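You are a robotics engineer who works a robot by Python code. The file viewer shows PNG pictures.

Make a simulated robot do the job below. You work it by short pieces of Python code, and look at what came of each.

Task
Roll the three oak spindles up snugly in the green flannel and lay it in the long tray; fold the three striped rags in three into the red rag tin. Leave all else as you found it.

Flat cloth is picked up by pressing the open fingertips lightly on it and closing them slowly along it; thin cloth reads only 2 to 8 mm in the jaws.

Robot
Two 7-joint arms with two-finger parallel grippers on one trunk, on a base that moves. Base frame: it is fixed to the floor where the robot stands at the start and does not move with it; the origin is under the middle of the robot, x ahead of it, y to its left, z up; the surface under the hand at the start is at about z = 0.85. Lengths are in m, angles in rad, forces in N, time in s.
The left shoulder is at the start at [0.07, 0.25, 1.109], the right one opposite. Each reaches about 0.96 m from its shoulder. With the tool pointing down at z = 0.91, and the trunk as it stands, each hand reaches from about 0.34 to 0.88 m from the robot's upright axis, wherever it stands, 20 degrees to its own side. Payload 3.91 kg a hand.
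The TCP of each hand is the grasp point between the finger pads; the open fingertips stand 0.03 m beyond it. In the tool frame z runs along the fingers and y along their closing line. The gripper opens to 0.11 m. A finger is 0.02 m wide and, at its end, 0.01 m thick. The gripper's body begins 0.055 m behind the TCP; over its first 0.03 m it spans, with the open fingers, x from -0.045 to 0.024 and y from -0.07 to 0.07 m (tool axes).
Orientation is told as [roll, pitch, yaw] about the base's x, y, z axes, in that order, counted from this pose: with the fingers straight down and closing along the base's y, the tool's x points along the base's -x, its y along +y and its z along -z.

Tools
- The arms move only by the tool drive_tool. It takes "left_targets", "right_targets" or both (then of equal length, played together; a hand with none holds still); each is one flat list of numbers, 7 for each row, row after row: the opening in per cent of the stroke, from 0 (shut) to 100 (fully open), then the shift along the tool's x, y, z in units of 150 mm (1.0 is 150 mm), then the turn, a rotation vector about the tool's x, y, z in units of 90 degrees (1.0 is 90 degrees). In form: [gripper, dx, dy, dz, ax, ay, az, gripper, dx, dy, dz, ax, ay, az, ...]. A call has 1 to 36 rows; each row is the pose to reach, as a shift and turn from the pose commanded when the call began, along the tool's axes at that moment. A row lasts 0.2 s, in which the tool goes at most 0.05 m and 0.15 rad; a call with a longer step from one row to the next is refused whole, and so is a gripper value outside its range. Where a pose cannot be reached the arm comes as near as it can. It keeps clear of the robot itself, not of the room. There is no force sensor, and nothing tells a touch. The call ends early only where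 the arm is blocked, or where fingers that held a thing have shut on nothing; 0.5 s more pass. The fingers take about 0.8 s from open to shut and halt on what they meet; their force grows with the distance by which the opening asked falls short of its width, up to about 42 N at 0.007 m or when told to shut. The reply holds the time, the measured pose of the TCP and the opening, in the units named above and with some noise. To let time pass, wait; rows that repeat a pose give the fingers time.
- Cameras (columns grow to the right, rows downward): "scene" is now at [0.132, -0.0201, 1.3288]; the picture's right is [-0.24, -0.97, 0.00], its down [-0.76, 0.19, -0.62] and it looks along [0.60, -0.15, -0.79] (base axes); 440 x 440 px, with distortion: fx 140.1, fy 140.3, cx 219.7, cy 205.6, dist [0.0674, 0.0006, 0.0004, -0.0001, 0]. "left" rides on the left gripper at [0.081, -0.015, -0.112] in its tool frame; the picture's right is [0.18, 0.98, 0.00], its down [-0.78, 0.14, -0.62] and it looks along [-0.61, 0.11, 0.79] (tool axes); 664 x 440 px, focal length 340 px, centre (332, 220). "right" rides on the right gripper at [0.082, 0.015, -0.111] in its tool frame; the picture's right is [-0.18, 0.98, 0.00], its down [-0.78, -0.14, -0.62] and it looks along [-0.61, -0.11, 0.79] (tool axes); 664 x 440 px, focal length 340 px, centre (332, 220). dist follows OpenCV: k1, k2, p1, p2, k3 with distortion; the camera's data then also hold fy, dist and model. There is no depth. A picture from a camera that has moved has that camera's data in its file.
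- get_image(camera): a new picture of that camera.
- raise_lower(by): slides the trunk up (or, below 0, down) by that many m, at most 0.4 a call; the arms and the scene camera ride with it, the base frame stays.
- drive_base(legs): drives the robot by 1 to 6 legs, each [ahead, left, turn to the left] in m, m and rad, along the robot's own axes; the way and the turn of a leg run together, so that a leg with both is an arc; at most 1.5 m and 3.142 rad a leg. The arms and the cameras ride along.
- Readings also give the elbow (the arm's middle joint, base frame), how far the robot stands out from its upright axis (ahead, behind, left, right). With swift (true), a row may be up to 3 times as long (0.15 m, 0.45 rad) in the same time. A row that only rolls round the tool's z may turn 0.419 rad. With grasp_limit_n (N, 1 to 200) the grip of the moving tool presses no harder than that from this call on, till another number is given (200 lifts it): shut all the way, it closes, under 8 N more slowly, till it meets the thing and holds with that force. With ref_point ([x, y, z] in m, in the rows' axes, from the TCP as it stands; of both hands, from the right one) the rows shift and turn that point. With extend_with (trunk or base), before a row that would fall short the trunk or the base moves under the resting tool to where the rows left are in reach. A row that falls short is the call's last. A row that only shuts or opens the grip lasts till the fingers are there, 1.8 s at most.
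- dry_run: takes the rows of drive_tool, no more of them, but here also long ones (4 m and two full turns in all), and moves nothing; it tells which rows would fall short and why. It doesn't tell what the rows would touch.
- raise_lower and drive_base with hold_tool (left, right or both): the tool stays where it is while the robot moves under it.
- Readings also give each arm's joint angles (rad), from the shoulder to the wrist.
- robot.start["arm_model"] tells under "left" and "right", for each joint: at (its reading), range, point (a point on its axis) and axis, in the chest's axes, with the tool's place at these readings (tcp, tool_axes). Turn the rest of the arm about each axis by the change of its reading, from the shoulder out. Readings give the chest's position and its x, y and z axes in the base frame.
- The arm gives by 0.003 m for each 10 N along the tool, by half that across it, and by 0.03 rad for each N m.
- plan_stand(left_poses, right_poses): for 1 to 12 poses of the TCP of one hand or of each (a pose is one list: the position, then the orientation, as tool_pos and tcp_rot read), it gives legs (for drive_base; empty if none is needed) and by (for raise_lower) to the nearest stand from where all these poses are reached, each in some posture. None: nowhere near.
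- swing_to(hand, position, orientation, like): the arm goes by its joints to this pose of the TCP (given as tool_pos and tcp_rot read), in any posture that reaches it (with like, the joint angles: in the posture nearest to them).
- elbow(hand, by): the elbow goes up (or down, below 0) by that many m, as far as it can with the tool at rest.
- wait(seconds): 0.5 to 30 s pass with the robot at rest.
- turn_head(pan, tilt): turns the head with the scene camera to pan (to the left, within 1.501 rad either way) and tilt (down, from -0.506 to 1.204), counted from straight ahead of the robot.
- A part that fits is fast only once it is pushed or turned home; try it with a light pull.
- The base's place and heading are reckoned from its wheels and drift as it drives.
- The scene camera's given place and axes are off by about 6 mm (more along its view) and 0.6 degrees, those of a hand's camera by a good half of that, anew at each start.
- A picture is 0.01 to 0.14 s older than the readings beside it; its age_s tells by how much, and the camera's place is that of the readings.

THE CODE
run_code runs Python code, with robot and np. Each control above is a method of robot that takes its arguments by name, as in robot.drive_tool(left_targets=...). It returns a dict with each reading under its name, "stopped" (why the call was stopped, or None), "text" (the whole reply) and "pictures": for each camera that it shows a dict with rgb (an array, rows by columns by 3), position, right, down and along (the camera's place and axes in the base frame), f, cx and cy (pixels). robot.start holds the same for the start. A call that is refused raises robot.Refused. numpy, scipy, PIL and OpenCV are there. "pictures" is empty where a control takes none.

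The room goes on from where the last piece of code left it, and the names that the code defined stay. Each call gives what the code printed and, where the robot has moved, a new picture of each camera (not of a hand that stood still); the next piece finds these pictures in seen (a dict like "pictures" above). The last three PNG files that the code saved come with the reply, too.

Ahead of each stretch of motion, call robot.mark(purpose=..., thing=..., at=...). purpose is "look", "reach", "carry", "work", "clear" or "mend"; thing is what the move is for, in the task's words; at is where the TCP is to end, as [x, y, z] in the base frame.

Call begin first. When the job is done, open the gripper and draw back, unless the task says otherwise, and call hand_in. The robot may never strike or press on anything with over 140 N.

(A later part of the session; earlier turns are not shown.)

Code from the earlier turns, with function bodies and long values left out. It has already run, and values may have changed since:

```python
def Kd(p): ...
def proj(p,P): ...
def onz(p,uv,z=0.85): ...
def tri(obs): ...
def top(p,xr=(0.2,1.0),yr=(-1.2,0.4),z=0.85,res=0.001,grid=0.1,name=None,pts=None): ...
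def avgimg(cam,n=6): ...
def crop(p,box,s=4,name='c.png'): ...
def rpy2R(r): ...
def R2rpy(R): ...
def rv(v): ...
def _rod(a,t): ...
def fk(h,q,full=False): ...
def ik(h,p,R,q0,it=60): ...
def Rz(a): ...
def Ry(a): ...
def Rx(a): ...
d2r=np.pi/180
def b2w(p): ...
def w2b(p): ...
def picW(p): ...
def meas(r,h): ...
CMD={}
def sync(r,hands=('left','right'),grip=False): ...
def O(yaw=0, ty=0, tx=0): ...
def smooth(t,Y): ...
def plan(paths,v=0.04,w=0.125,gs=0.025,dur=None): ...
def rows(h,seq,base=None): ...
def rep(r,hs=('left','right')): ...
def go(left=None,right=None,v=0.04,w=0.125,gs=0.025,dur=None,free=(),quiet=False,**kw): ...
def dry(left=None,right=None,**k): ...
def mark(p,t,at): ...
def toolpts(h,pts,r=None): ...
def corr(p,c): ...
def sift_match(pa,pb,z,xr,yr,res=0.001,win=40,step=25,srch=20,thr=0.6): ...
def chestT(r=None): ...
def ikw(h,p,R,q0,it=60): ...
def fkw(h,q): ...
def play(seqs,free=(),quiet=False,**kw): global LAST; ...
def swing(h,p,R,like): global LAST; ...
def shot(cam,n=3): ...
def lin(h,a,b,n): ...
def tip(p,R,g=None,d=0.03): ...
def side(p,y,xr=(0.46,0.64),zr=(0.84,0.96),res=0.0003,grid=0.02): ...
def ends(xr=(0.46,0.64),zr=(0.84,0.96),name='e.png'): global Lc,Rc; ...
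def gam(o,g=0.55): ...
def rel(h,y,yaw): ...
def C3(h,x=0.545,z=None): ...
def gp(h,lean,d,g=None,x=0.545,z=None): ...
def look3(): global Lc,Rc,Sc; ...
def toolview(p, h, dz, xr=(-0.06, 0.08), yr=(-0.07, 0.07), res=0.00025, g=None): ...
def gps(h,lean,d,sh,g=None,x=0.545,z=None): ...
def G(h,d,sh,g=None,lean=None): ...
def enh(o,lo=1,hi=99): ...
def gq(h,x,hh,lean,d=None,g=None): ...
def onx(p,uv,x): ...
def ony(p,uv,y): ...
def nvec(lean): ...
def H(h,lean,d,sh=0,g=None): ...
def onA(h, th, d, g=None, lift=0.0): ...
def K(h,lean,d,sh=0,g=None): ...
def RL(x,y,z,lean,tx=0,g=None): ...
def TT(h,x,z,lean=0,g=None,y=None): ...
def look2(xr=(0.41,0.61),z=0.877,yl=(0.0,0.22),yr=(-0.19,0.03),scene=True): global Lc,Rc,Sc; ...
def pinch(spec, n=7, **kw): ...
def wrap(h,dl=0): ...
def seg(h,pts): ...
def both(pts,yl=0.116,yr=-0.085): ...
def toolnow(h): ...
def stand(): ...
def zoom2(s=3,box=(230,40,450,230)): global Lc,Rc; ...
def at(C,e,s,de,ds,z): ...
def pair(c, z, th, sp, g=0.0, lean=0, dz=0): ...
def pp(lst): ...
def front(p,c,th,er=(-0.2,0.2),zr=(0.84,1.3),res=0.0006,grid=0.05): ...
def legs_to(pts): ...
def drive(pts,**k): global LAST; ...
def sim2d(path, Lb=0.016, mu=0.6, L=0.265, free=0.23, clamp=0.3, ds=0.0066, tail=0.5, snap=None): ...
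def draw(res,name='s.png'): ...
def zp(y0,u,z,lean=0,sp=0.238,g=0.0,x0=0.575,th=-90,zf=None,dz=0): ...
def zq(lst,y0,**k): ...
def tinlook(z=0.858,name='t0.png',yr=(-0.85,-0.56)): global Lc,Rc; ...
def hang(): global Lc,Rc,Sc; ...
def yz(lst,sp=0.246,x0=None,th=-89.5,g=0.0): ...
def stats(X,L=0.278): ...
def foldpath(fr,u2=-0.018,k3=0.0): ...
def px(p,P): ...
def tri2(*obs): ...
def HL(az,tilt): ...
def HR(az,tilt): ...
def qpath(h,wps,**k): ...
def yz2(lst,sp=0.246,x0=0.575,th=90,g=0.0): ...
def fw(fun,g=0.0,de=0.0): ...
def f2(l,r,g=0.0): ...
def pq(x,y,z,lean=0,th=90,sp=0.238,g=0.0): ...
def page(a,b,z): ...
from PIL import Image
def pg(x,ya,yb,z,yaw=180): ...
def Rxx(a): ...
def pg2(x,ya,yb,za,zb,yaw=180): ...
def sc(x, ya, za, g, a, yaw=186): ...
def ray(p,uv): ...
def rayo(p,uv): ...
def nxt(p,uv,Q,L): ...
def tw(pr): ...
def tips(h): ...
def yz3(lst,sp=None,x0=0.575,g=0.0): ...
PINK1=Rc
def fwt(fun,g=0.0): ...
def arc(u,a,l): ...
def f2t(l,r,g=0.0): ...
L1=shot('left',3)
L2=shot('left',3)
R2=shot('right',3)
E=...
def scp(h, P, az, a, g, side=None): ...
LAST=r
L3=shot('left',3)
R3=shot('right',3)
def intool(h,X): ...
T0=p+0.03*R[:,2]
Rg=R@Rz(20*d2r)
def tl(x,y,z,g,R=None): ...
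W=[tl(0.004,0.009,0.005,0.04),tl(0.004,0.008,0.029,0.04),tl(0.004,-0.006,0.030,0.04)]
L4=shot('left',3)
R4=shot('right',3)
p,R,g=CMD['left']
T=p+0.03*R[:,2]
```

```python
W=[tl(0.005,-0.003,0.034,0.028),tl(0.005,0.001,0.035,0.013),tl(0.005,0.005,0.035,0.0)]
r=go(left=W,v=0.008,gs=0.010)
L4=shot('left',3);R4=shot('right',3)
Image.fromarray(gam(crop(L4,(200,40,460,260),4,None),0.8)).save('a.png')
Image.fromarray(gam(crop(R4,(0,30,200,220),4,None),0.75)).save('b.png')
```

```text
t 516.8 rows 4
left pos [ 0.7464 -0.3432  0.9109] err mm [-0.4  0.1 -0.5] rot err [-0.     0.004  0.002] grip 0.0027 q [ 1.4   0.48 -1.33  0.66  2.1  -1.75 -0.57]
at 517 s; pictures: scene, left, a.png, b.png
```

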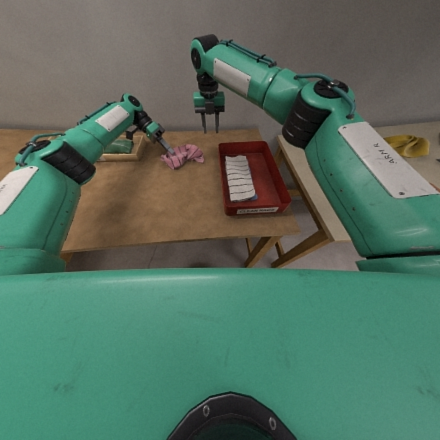

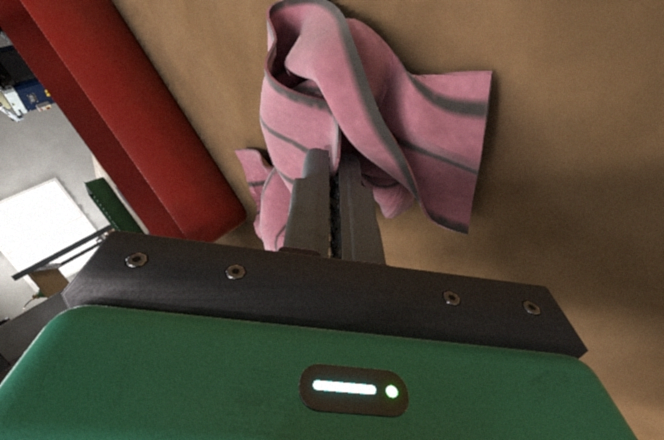

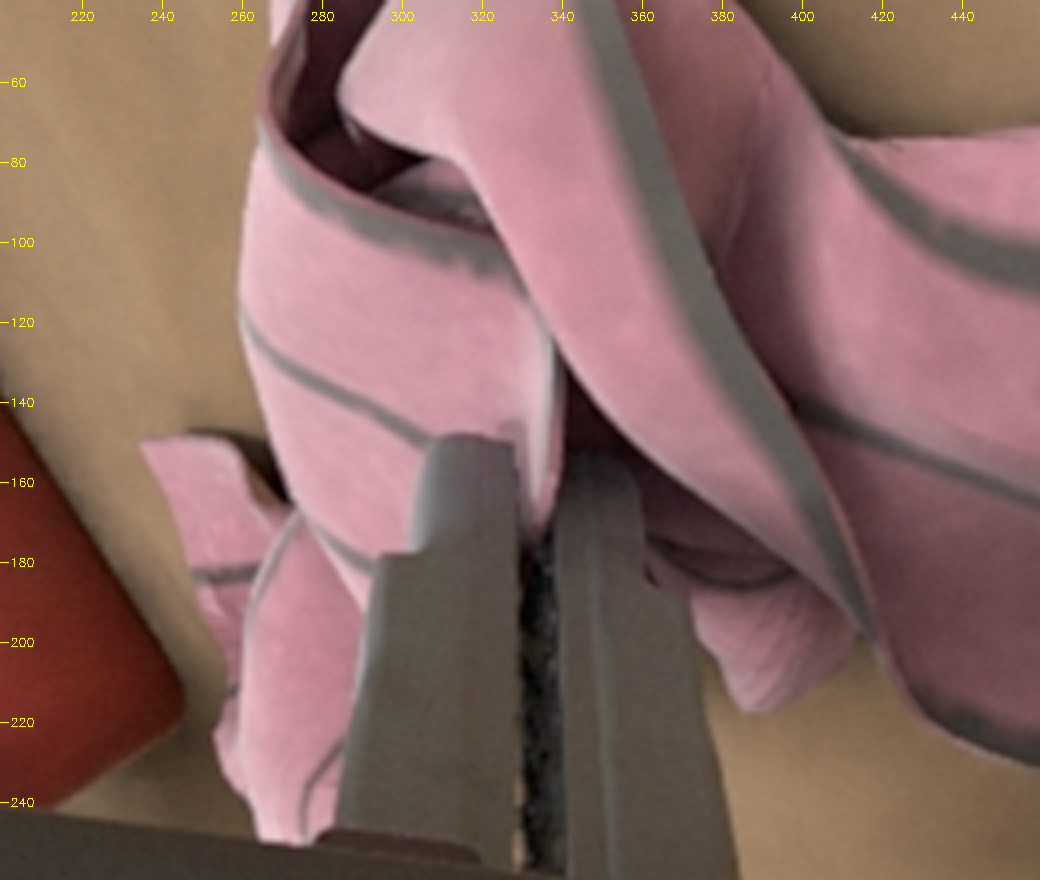

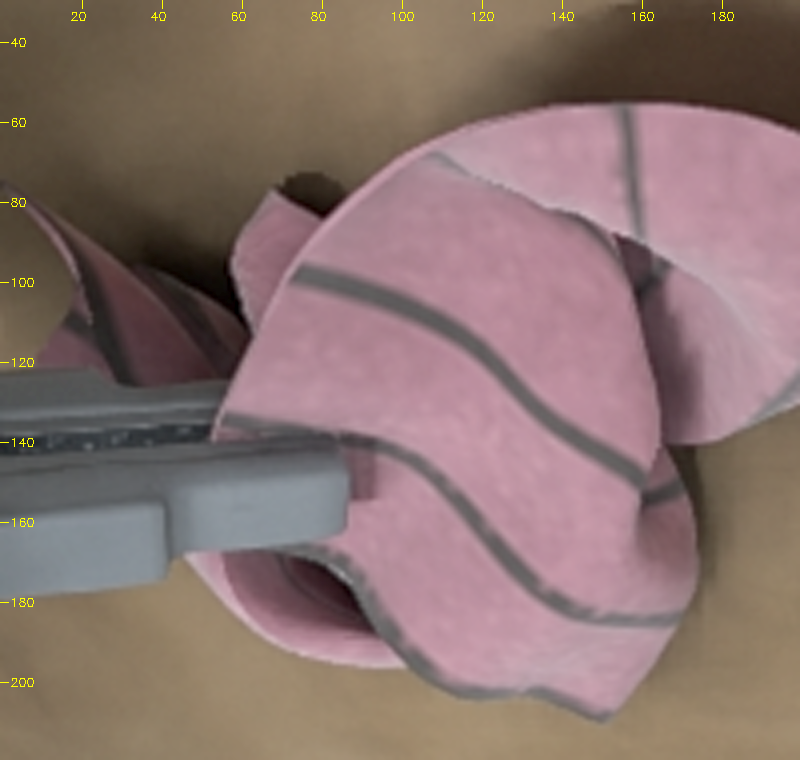

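```python
p,R,g=CMD['left'];T=p+0.03*R[:,2];print(T)
R2_=scp('left',T,65,34,0)[1]@Rz(14*d2r)
W=[tip(T+[-0.004,0.025,0.016],R,0),tip(T+[-0.010,0.075,0.026],R2_,0)]
r=dry(left=W)
mark('carry','pink striped rag',[0.73,-0.28,0.935])
r=go(left=W,v=0.014)
L4=shot('left',3);R4=shot('right',3);ps=shot('scene',5)
Image.fromarray(gam(crop(R4,(0,30,310,220),4,None),0.75)).save('b.png')
crop(ps,(140,120,230,185),10,'s.png')
```

```text
[ 0.7363 -0.3613  0.8898]
3 rows; every row is in reach
t 518.4 rows 6
left pos [ 0.7332 -0.2709  0.9403] err mm [-0.1  0.2 -0.4] rot err [ 0.003  0.007 -0.001] grip 0.0027 q [ 1.46  0.67 -1.38  0.89  2.02 -1.7  -0.35]
at 519 s; pictures: scene, left, b.png, s.png
```

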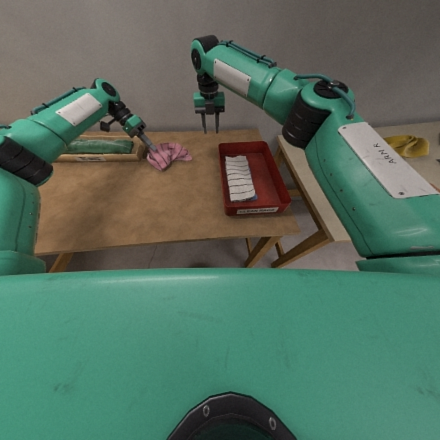

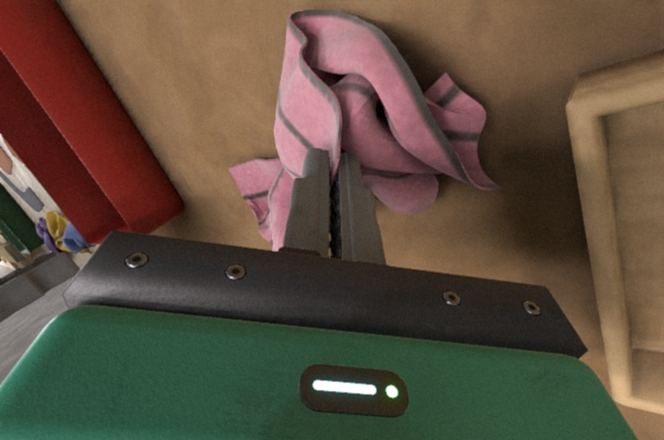

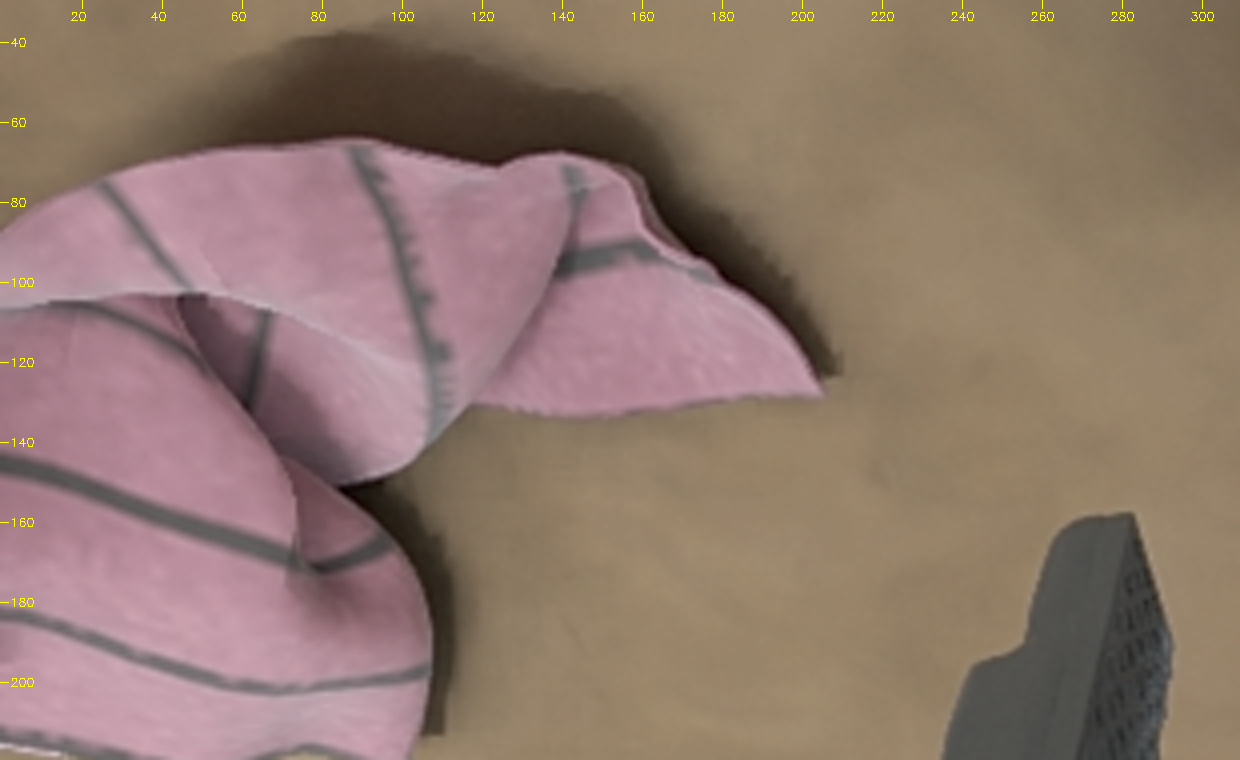

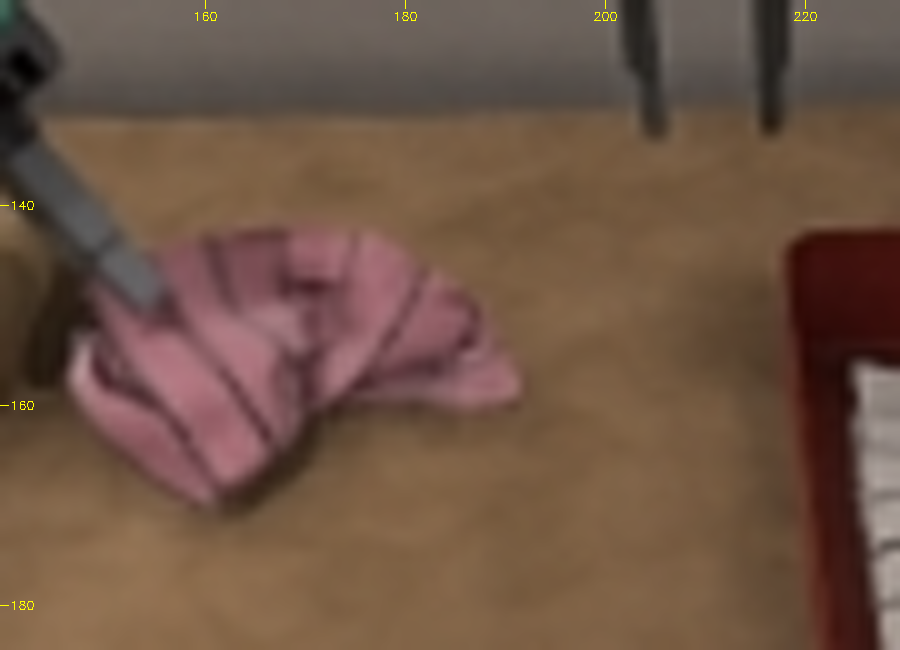

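```python
Image.fromarray(gam(crop(L4,(210,130,330,260),7,None),0.8)).save('a.png')
print(tri([(L4,(229,167)),(R4,(205,128.5))]),tri([(L4,(243,196)),(R4,(178,98.5))]))
print(tri([(ps,(191.5,158.5)),(R4,(205,128.5))]))
```

```text
(array([ 0.7195, -0.4507,  0.8607]), [array([-0.7, -0.6]), array([-0.5, -0.8])]) (array([ 0.7477, -0.4432,  0.8673]), [array([0.1, 0.1]), array([0.1, 0.2])])
(array([ 0.721 , -0.453 ,  0.8671]), [array([0.1, 0. ]), array([-0.8,  0.2])])
at 519 s; pictures: a.png
```

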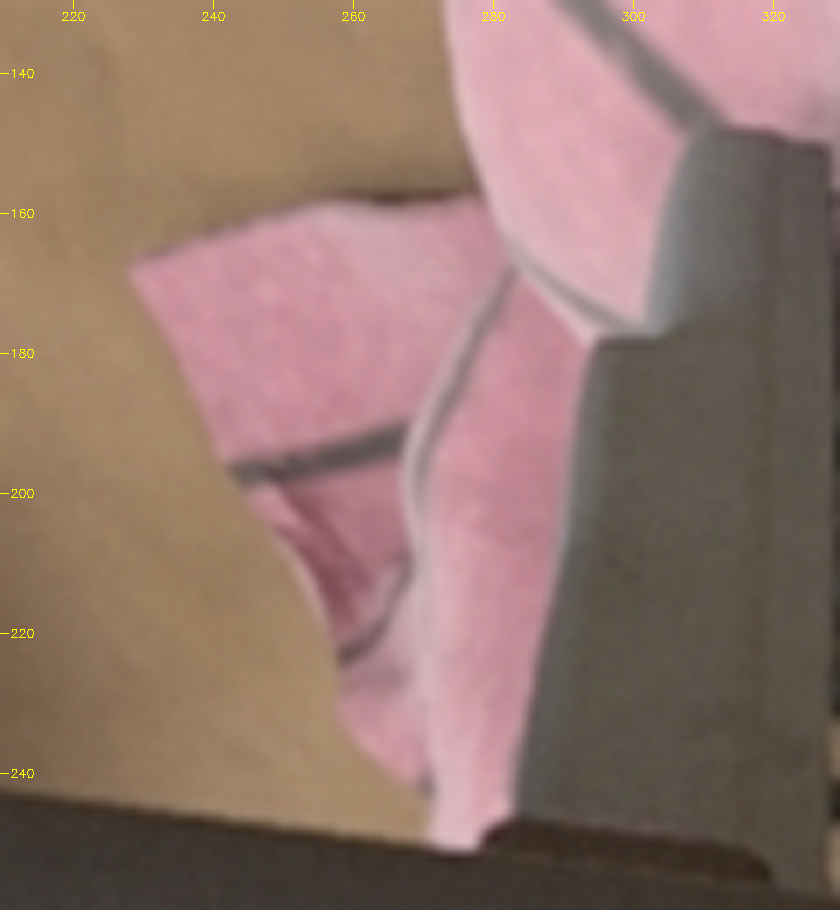

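```python
G3=np.array([0.7445,-0.444,0.8665])
def scr(P,a,g,az=-95,roll=0):
    p,R,_=scp('right',P,az,a,g,side=-1);R=R@Rz(roll*d2r)
    return tip(np.array(P,float)+R[:,1]*g/2,R,g)
for rl in (-15,15): print(rl,scr(G3,25,0.04,roll=rl)[1][:,0].round(2))
W=[tip([0.725,-0.52,0.975],O(120),0.04),tip([0.735,-0.485,0.945],O(60),0.04),scr(G3+[0.003,-0.018,0.012],24,0.04,roll=-14)]
r=dry(right=W,w=0.14)
q=np.array(LAST['right_joint angles'])
for w in W: q=ikw('right',w[0],w[1],q)[0];print(q.round(2))
```

```text
-15 [-0.98 -0.15 -0.11]
15 [-0.94  0.32  0.11]
26 rows; every row is in reach
[ 1.68 -0.14 -1.55  0.65  1.63 -1.65 -1.37]
[ 1.61 -0.31 -1.46  0.38  1.5  -1.64 -0.43]
[ 1.44 -0.15 -1.3   0.61  1.56 -1.34  0.48]
at 519 s; pictures: scene
```

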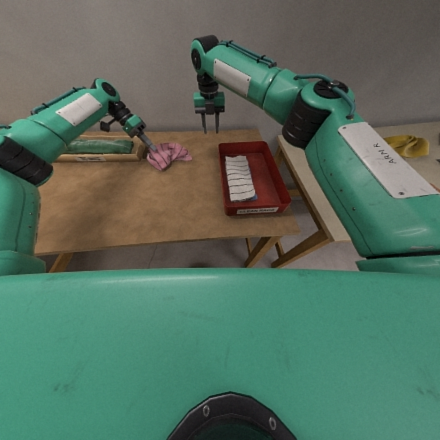

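```python
W=[tip([0.725,-0.525,0.975],Rxx(4*d2r)@O(120),0.04),tip([0.732,-0.49,0.945],Rxx(12*d2r)@O(62),0.04),scr(G3+[0.003,-0.018,0.012],24,0.04,roll=-14)]
r=dry(right=W,w=0.14)
mark('reach','pink striped rag',[0.745,-0.45,0.90])
r=go(right=W,w=0.14,v=0.03)
R5=shot('right',3);L5=shot('left',3)
Image.fromarray(gam(crop(R5,(230,60,490,260),5,None),0.75)).save('b.png')
Image.fromarray(gam(crop(L5,(170,120,330,260),6,None),0.8)).save('a.png')
```

```text
25 rows; every row is in reach
t 524.0 rows 25
right pos [ 0.743  -0.4556  0.9135] err mm [-0.1  0.5 -0.3] rot err [ 0.004  0.001 -0.004] grip 0.04 q [ 1.5  -0.12 -1.5   0.65  1.77 -1.26  0.5 ]
at 524 s; pictures: scene, right, b.png, a.png
```

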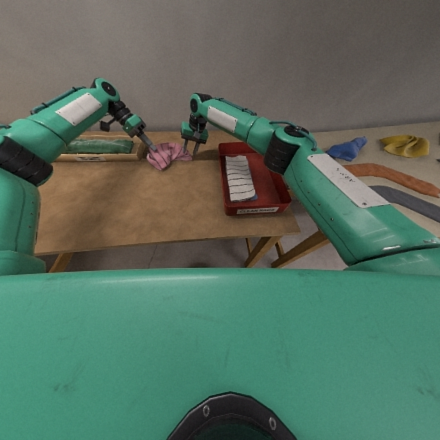

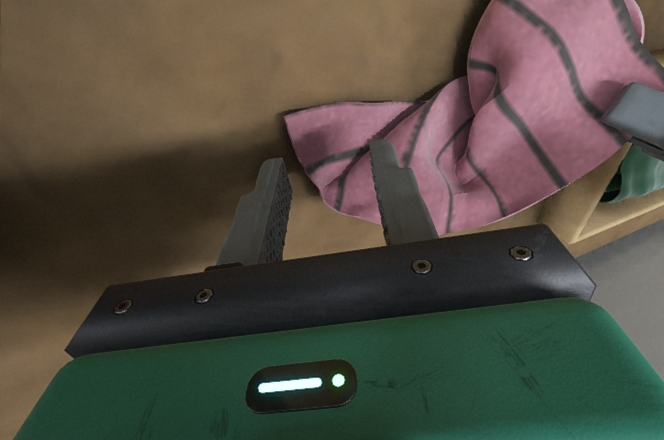

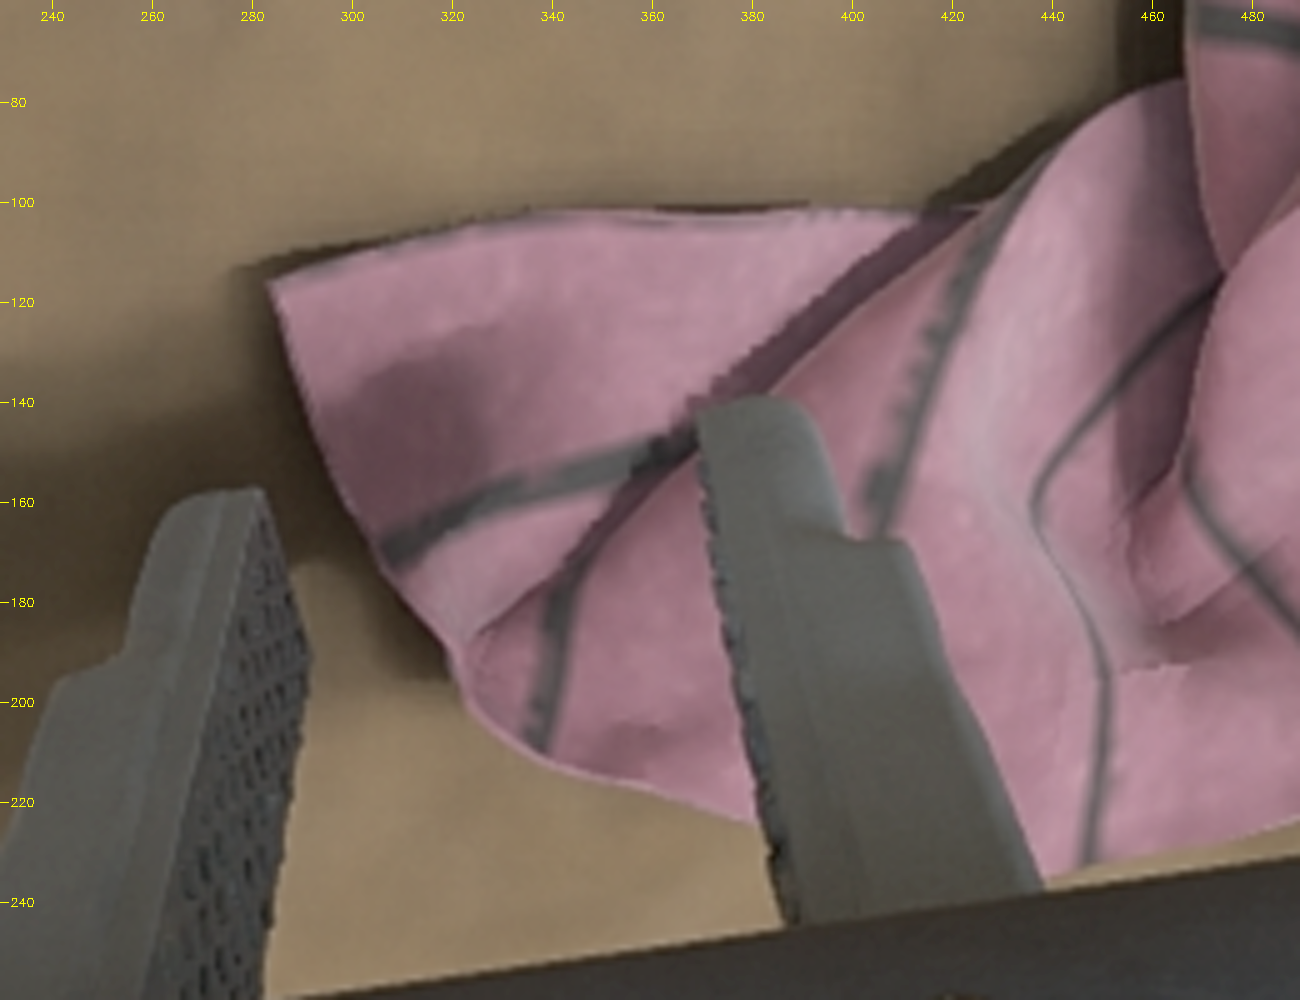

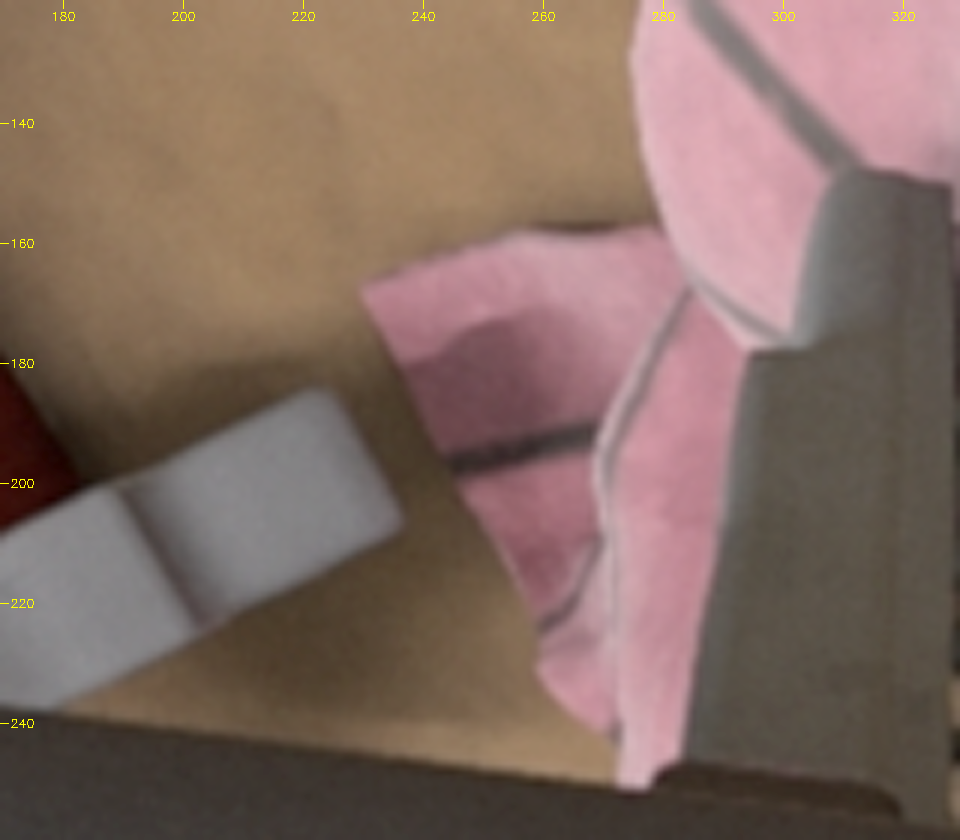

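```python
for k,a_,b_,c_ in (('P3',(283,116),(205,128.5),(229.5,167)),('s7',(306,171),(178,98.5),(244.5,197)),('s6',(338.5,211),(141,71),(259.5,224.5)),('s7in',(368,147),(139,97),(268,192))):
    X,res=tri([(R5,a_),(R4,b_)]);X2,res2=tri([(R5,a_),(L5,c_)]);print(k,X,X2,intool('right',X),[float(np.round(np.linalg.norm(x),1)) for x in res+res2])
p,R,g=CMD['right'];T=p+0.03*R[:,2];print(T,R.round(3))
print('lower tip corners',T+R@[0.01,-0.02,0],T+R@[-0.01,-0.02,0])
print(tri([(R5,(282,158)),(L5,(224,184))]),tri([(R5,(292,190)),(L5,(236.5,206))]))
```

```text
P3 [ 0.7218 -0.4569  0.87  ] [ 0.7232 -0.4555  0.8588] [ 0.0255 -0.0145  0.009 ] [3.8, 2.3, 5.8, 2.9]
s7 [ 0.7499 -0.4496  0.876 ] [ 0.7524 -0.4484  0.8657] [-0.0038 -0.0102  0.0074] [3.9, 2.8, 5.5, 3.2]
s6 [ 0.7743 -0.4364  0.8843] [ 0.7775 -0.4341  0.8755] [-0.0305  0.0011  0.006 ] [2.1, 1.8, 5.5, 3.4]
s7in [ 0.7528 -0.4093  0.8614] [ 0.7499 -0.4104  0.8652] [-0.0107  0.02    0.0372] [2.0, 1.6, 1.4, 0.9]
[ 0.7442 -0.4439  0.8864] [[-0.986 -0.164  0.035]
 [-0.136  0.904  0.405]
 [-0.098  0.395 -0.914]]
lower tip corners [ 0.7376 -0.4634  0.8775] [ 0.7574 -0.4606  0.8795]
(array([ 0.7363, -0.4617,  0.8707]), [array([ -1.1, -10.2]), array([0.1, 5.2])]) (array([ 0.7575, -0.4589,  0.8718]), [array([-0.8, -5.8]), array([-0.2,  3.2])])
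at 524 s; pictures: none, as the robot has not moved
```

```python
for z3,z7 in ((0.861,0.868),(0.865,0.872)):
    a_=onz(R5,(283,116),z3)[0];b_=onz(R5,(306,171),z7)[0];print(a_.round(4),b_.round(4),np.linalg.norm(a_-b_).round(4))
a_=onz(R5,(283,116),0.863)[0];b_=onz(R5,(306,171),0.870)[0]
G3=a_+(b_-a_)*0.74;n3=np.array([-0.2,0.98,0]);print(G3)
PA=np.array([*(G3-0.004*n3)[:2],0.859])
W=[scr(PA+[0,-0.003,0.008],26,0.028,roll=-12),scr(PA,27,0.026,roll=-12)]
r=go(right=W,v=0.008)
R6=shot('right',3);L6=shot('left',3)
Image.fromarray(gam(crop(R6,(230,60,490,260),5,None),0.75)).save('b.png')
Image.fromarray(gam(crop(L6,(170,120,330,260),6,None),0.8)).save('a.png')
```

```text
[ 0.7252 -0.4562  0.861 ] [ 0.7543 -0.449   0.868 ] 0.0308
[ 0.7234 -0.4573  0.865 ] [ 0.7517 -0.4504  0.872 ] 0.0299
[ 0.7455 -0.4515  0.8682]
t 525.2 rows 3
right pos [ 0.7436 -0.4567  0.8912] err mm [ 0.1  0.7 -0.3] rot err [ 0.004  0.001 -0.006] grip 0.0251 q [ 1.46 -0.1  -1.48  0.67  1.77 -1.21  0.52]
at 525 s; pictures: scene, right, b.png, a.png
```

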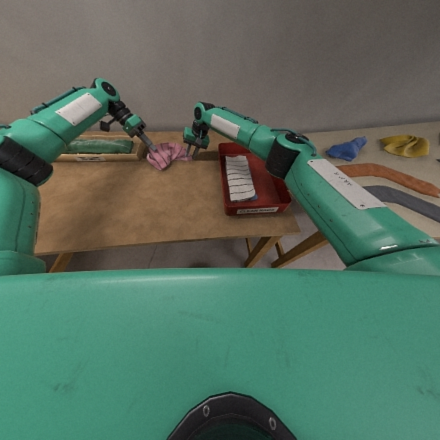

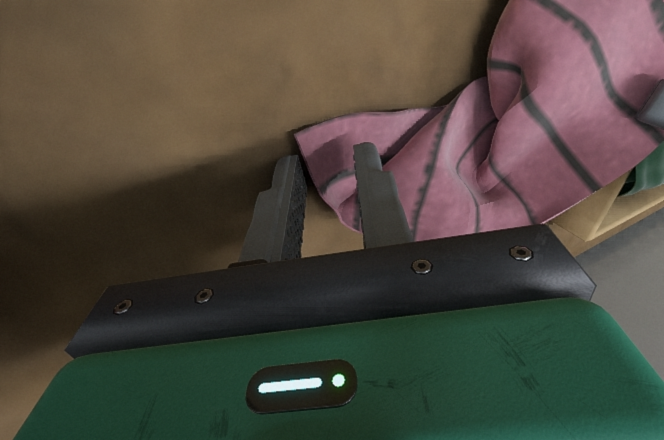

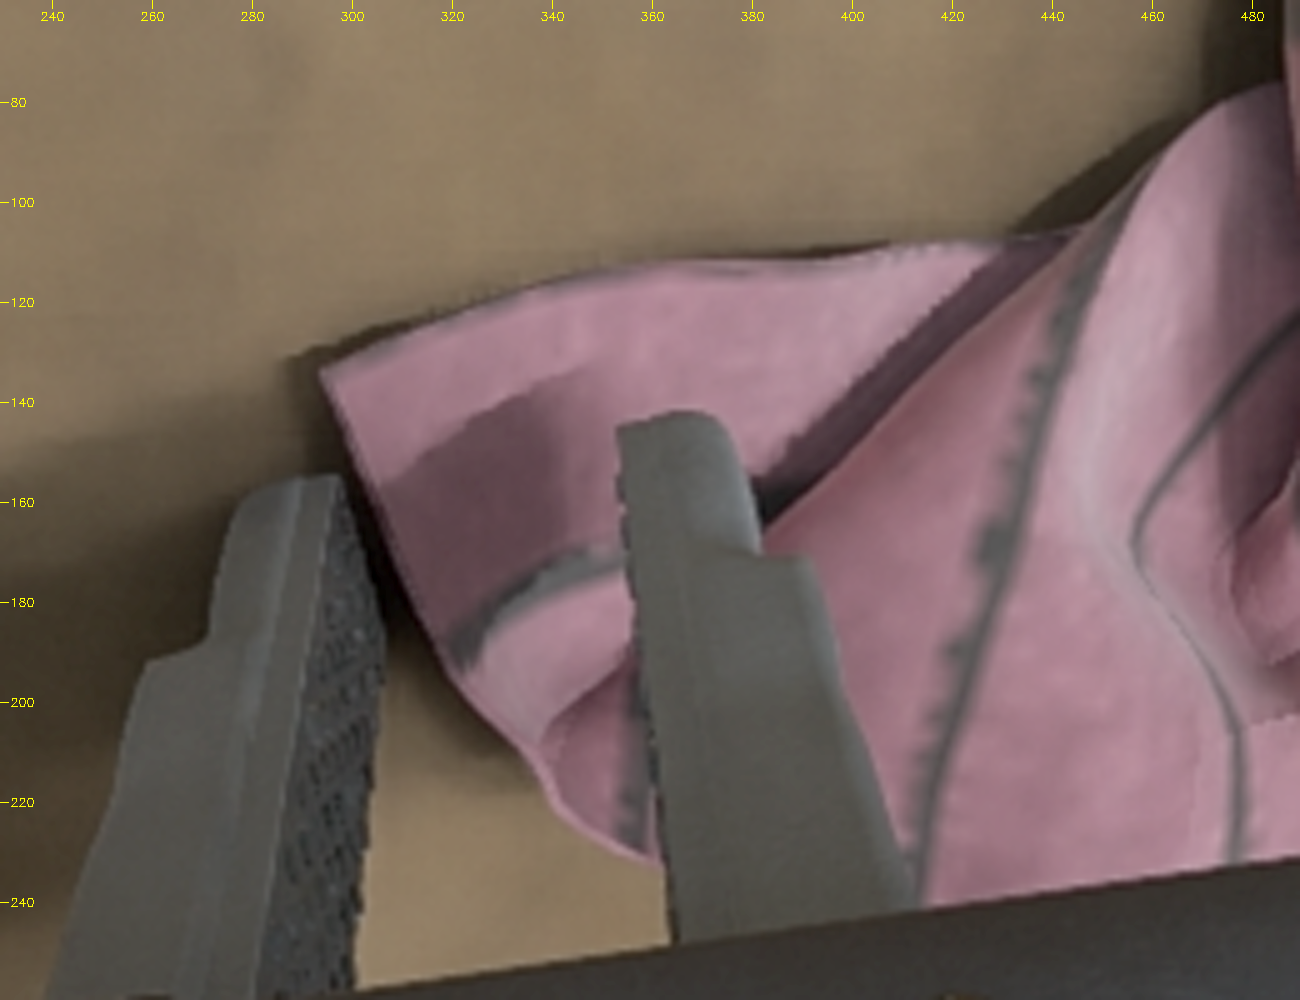

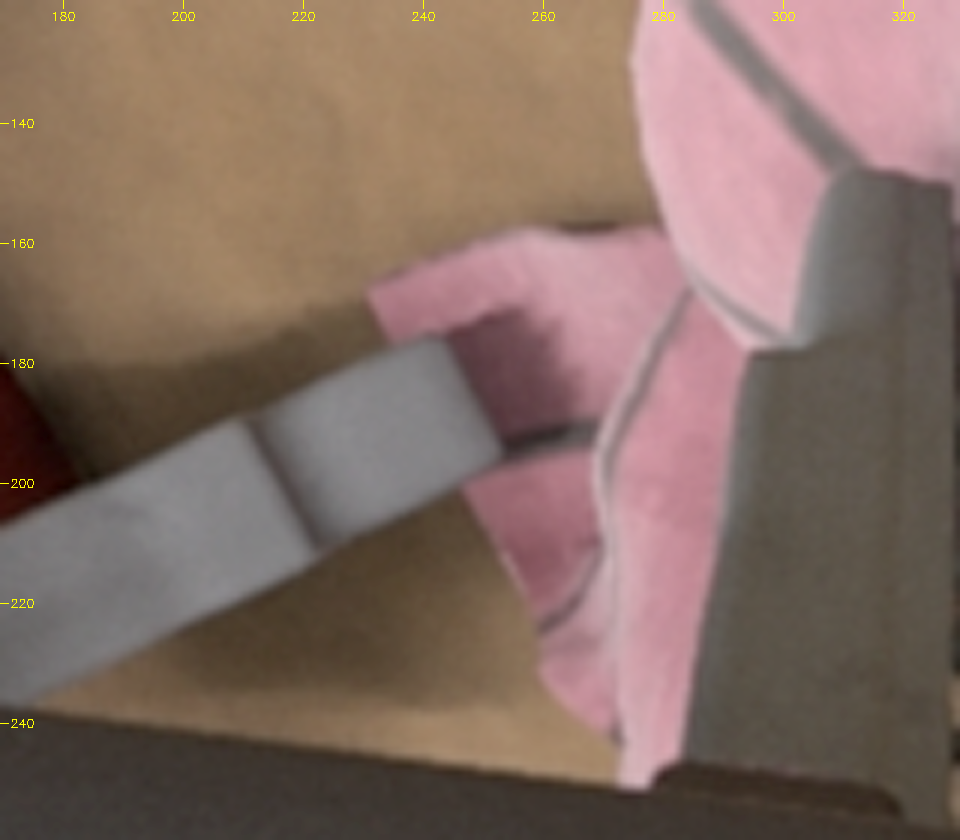

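```python
def P3at(s,z,e=0): return np.array([*(G3+s*n3+e*np.array([0.98,0.2,0]))[:2],z])
W=[scr(P3at(0.0,0.8578),28,0.025,roll=-14),scr(P3at(0.013,0.8583),30,0.024,roll=-15)]
r=go(right=W,v=0.005)
R6=shot('right',3);L6=shot('left',3)
Image.fromarray(gam(crop(R6,(250,80,430,260),6,None),0.75)).save('b.png')
Image.fromarray(gam(crop(L6,(190,130,320,250),6,None),0.8)).save('a.png')
```

```text
t 526.1 rows 3
right pos [ 0.7399 -0.4444  0.8918] err mm [ 0.5 -1.   1.7] rot err [-0.003  0.005 -0.005] grip 0.0251 q [ 1.44 -0.1  -1.45  0.68  1.77 -1.19  0.46]
at 526 s; pictures: scene, right, b.png, a.png
```

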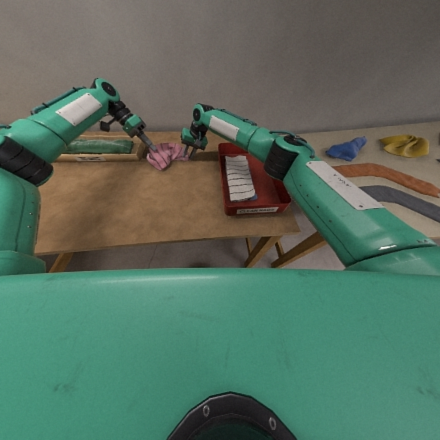

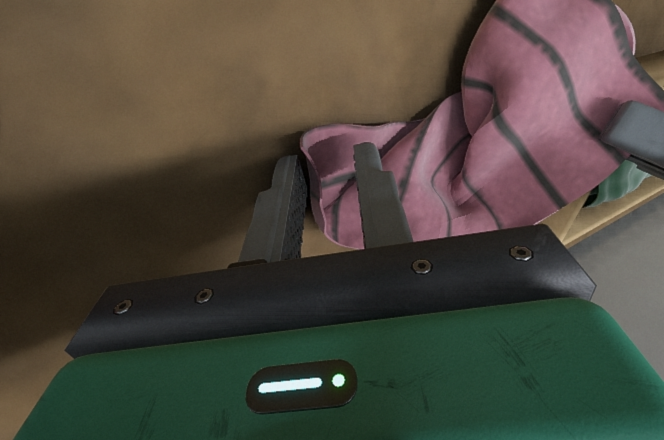

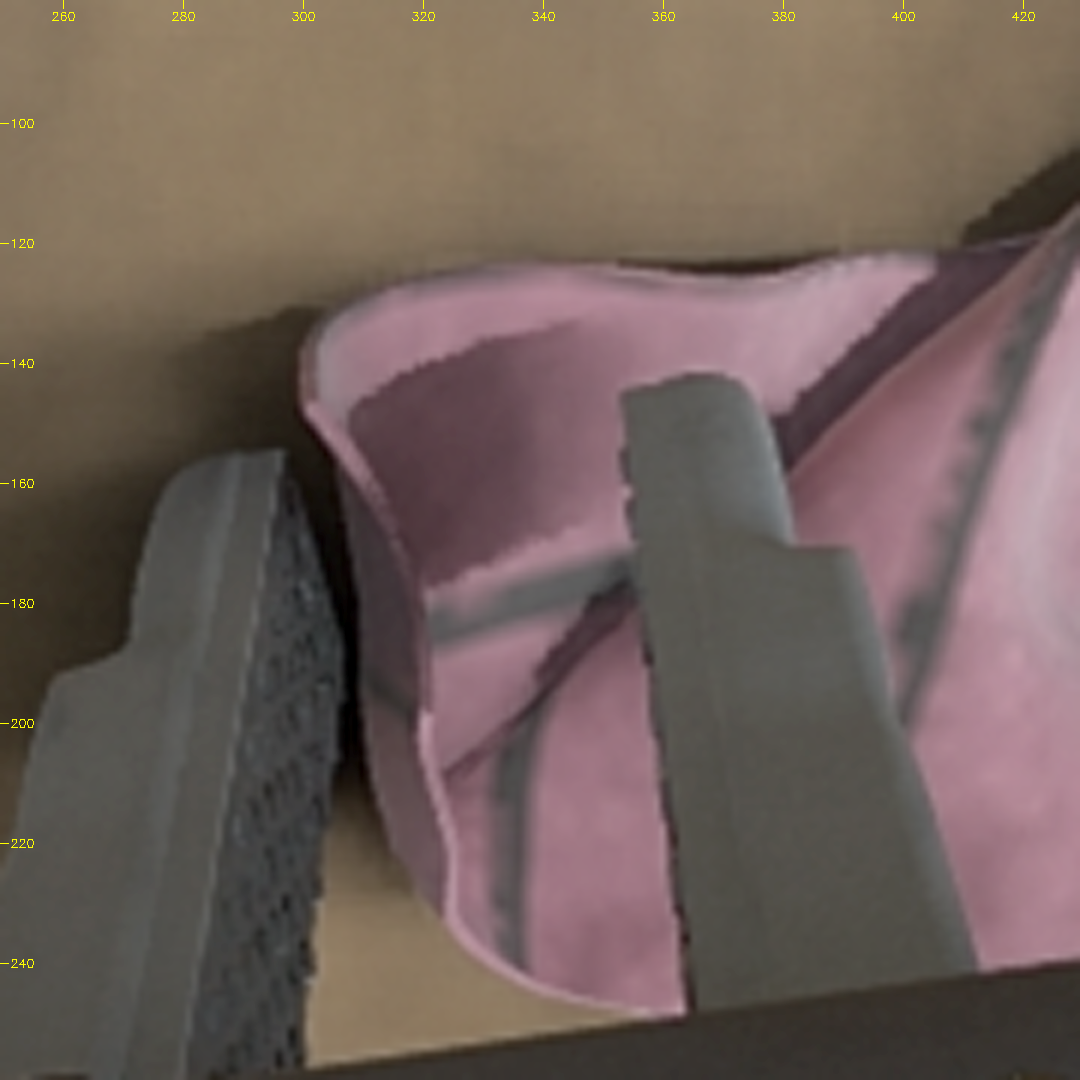

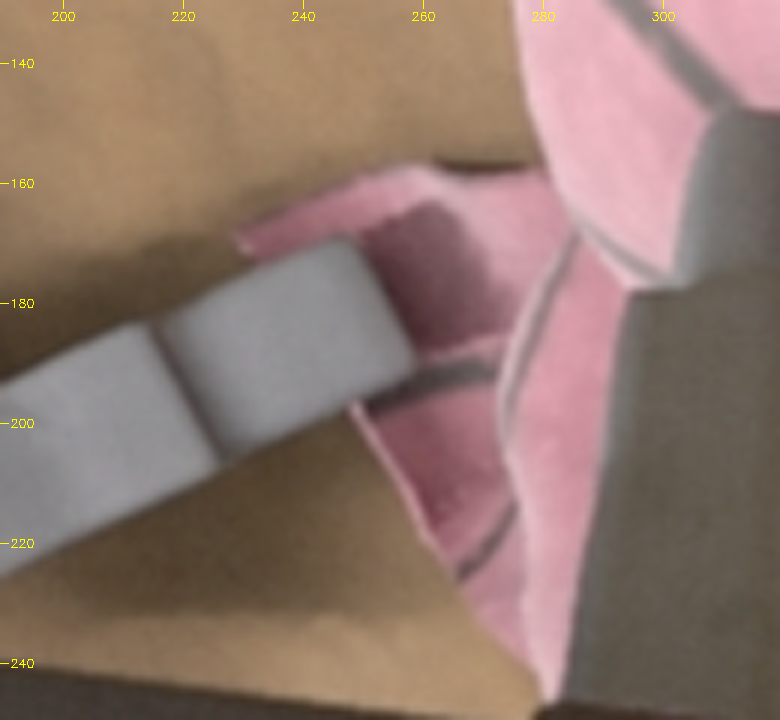

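```python
W=[scr(P3at(0.014,0.8598,-0.002),29,0.012,roll=-15),scr(P3at(0.016,0.8600,-0.003),28,0.0,roll=-15)]
r=go(right=W,v=0.005,gs=0.008)
R6=shot('right',3);L6=shot('left',3)
Image.fromarray(gam(crop(R6,(250,80,430,260),5,None),0.75)).save('b.png')
Image.fromarray(gam(crop(L6,(190,130,320,250),6,None),0.8)).save('a.png')
```

```text
t 527.1 rows 3
right pos [ 0.7384 -0.45    0.8868] err mm [0.3 0.4 0.3] rot err [ 0.003  0.003 -0.006] grip 0.002 q [ 1.44 -0.09 -1.47  0.7   1.76 -1.2   0.48]
at 527 s; pictures: scene, right, b.png, a.png
```

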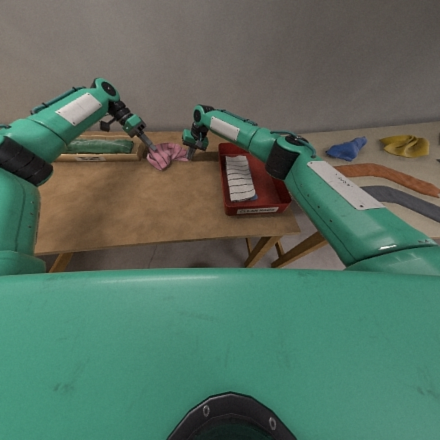

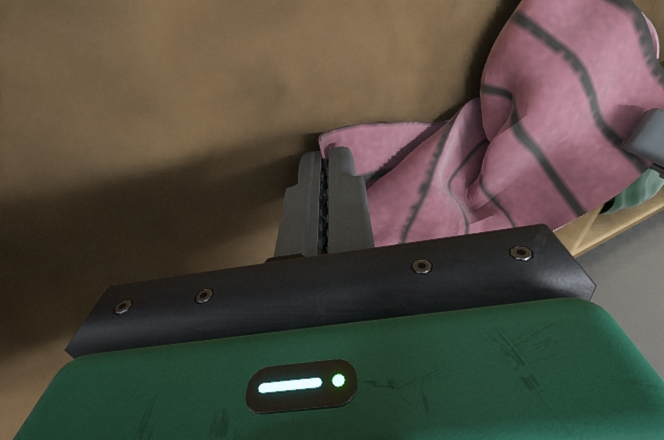

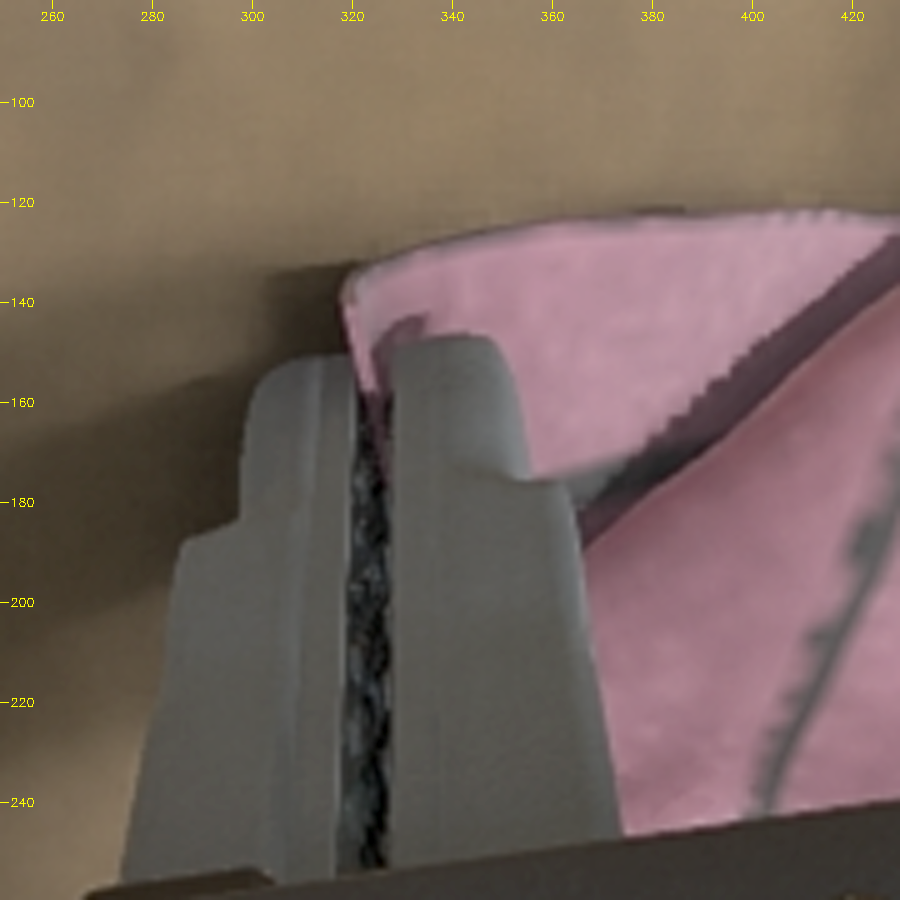

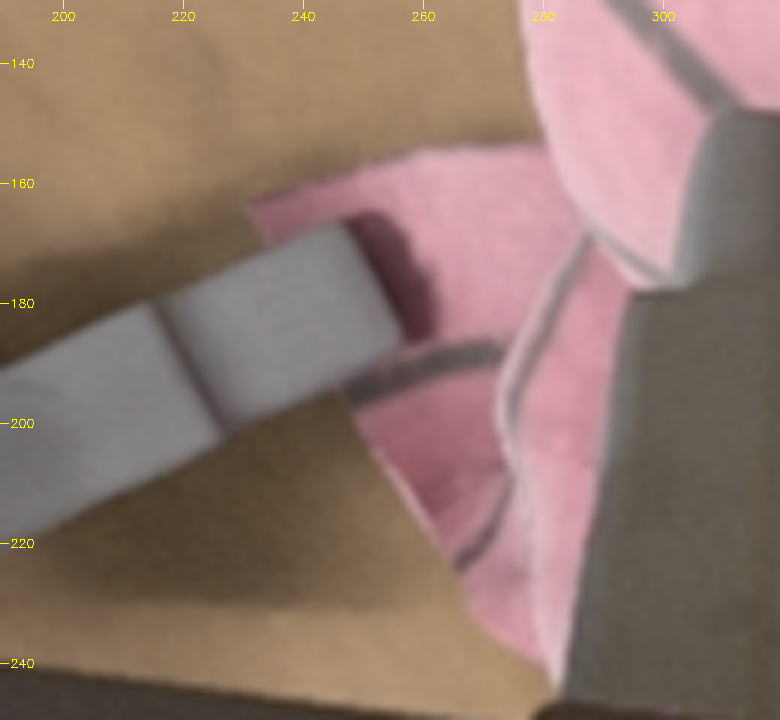

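```python
TW={'left':0,'right':6}
print(tips('left'),tips('right'))
Lw=[tip([0.708,-0.275,0.955],scp('left',[0,0,0],58,22,0)[1]@Rz(8*d2r),0)]
Rw=[tip([0.728,-0.448,0.915],Rxx(15*d2r)@O(42),0)]
e=tw(pair((0.660,-0.372),1.0,20,0.205));Lw.append(tip(e[0][0]+0.03*e[0][1][:,2],Rxx(-8*d2r)@O(-48),0));Rw.append(tip(e[1][0]+0.03*e[1][1][:,2],Rxx(5*d2r)@O(95),0))
e=tw(pair((0.585,-0.385),1.065,52,0.222));Lw.append(e[0]);Rw.append(e[1])
r=dry(left=Lw,right=Rw,w=0.14)
q=np.array(LAST['right_joint angles']);ql=np.array(LAST['left_joint angles'])
for a_,b_ in zip(Lw,Rw):
    q=ikw('right',b_[0],b_[1],q)[0];ql=ikw('left',a_[0],a_[1],ql)[0];print(ql.round(2),q.round(2),np.linalg.norm((a_[0]+0.03*a_[1][:,2])-(b_[0]+0.03*b_[1][:,2])).round(3))
```

```text
[ 0.7263 -0.2863  0.9158] [ 0.7394 -0.4364  0.86  ]
20 rows; every row is in reach
[ 1.6   0.71 -1.52  1.06  1.94 -1.7  -0.24] [ 1.53 -0.19 -1.39  0.59  1.59 -1.47 -0.03] 0.179
[ 1.77  0.93 -1.6   1.61  1.8  -1.6  -0.07] [ 1.71 -0.15 -1.52  0.75  1.7  -1.62 -0.82] 0.205
[ 2.05  0.96 -1.7   1.98  1.93 -1.7   0.44] [ 1.86 -0.21 -1.6   0.76  1.73 -1.71 -1.57] 0.222
at 527 s; pictures: scene
```

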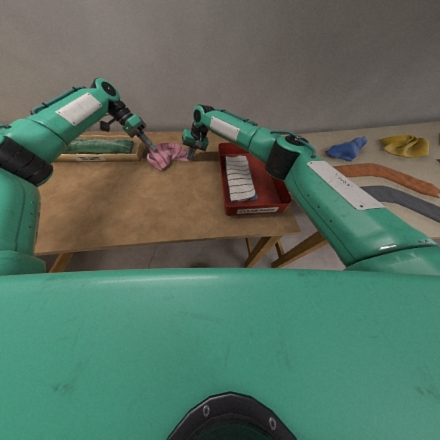

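```python
mark('carry','pink striped rag',[0.585,-0.385,1.195])
r=go(left=Lw,right=Rw,w=0.14,v=0.028)
ok=LAST['right_gripper_width']>0.001 and LAST['left_gripper_width']>0.001
if ok:
    r=robot.raise_lower(by=0.10);LAST=r;sync(LAST);print(r['stopped'],tips('left'),tips('right'),r['left_gripper_width'],r['right_gripper_width'])
Lc=shot('left',2);Rc=shot('right',2);ps=shot('scene',4)
crop(ps,(120,80,290,250),6,'s.png')
```

```text
t 531.5 rows 20
left pos [ 0.4978 -0.318   1.0964] err mm [ 0.3 -1.3  0.4] rot err [ 0.001 -0.002  0.001] grip 0.0025 q [ 1.84  0.96 -1.44  1.99  1.86 -1.83  0.49]
right pos [ 0.6686 -0.4507  1.0963] err mm [-1.4  0.7  1.5] rot err [0.003 0.009 0.004] grip 0.002 q [ 1.83 -0.22 -1.53  0.77  1.66 -1.74 -1.57]
None [ 0.4984 -0.3178  1.1658] [ 0.672  -0.452   1.1649] 0.0025 0.002
at 534 s; pictures: scene, right, left, s.png
```

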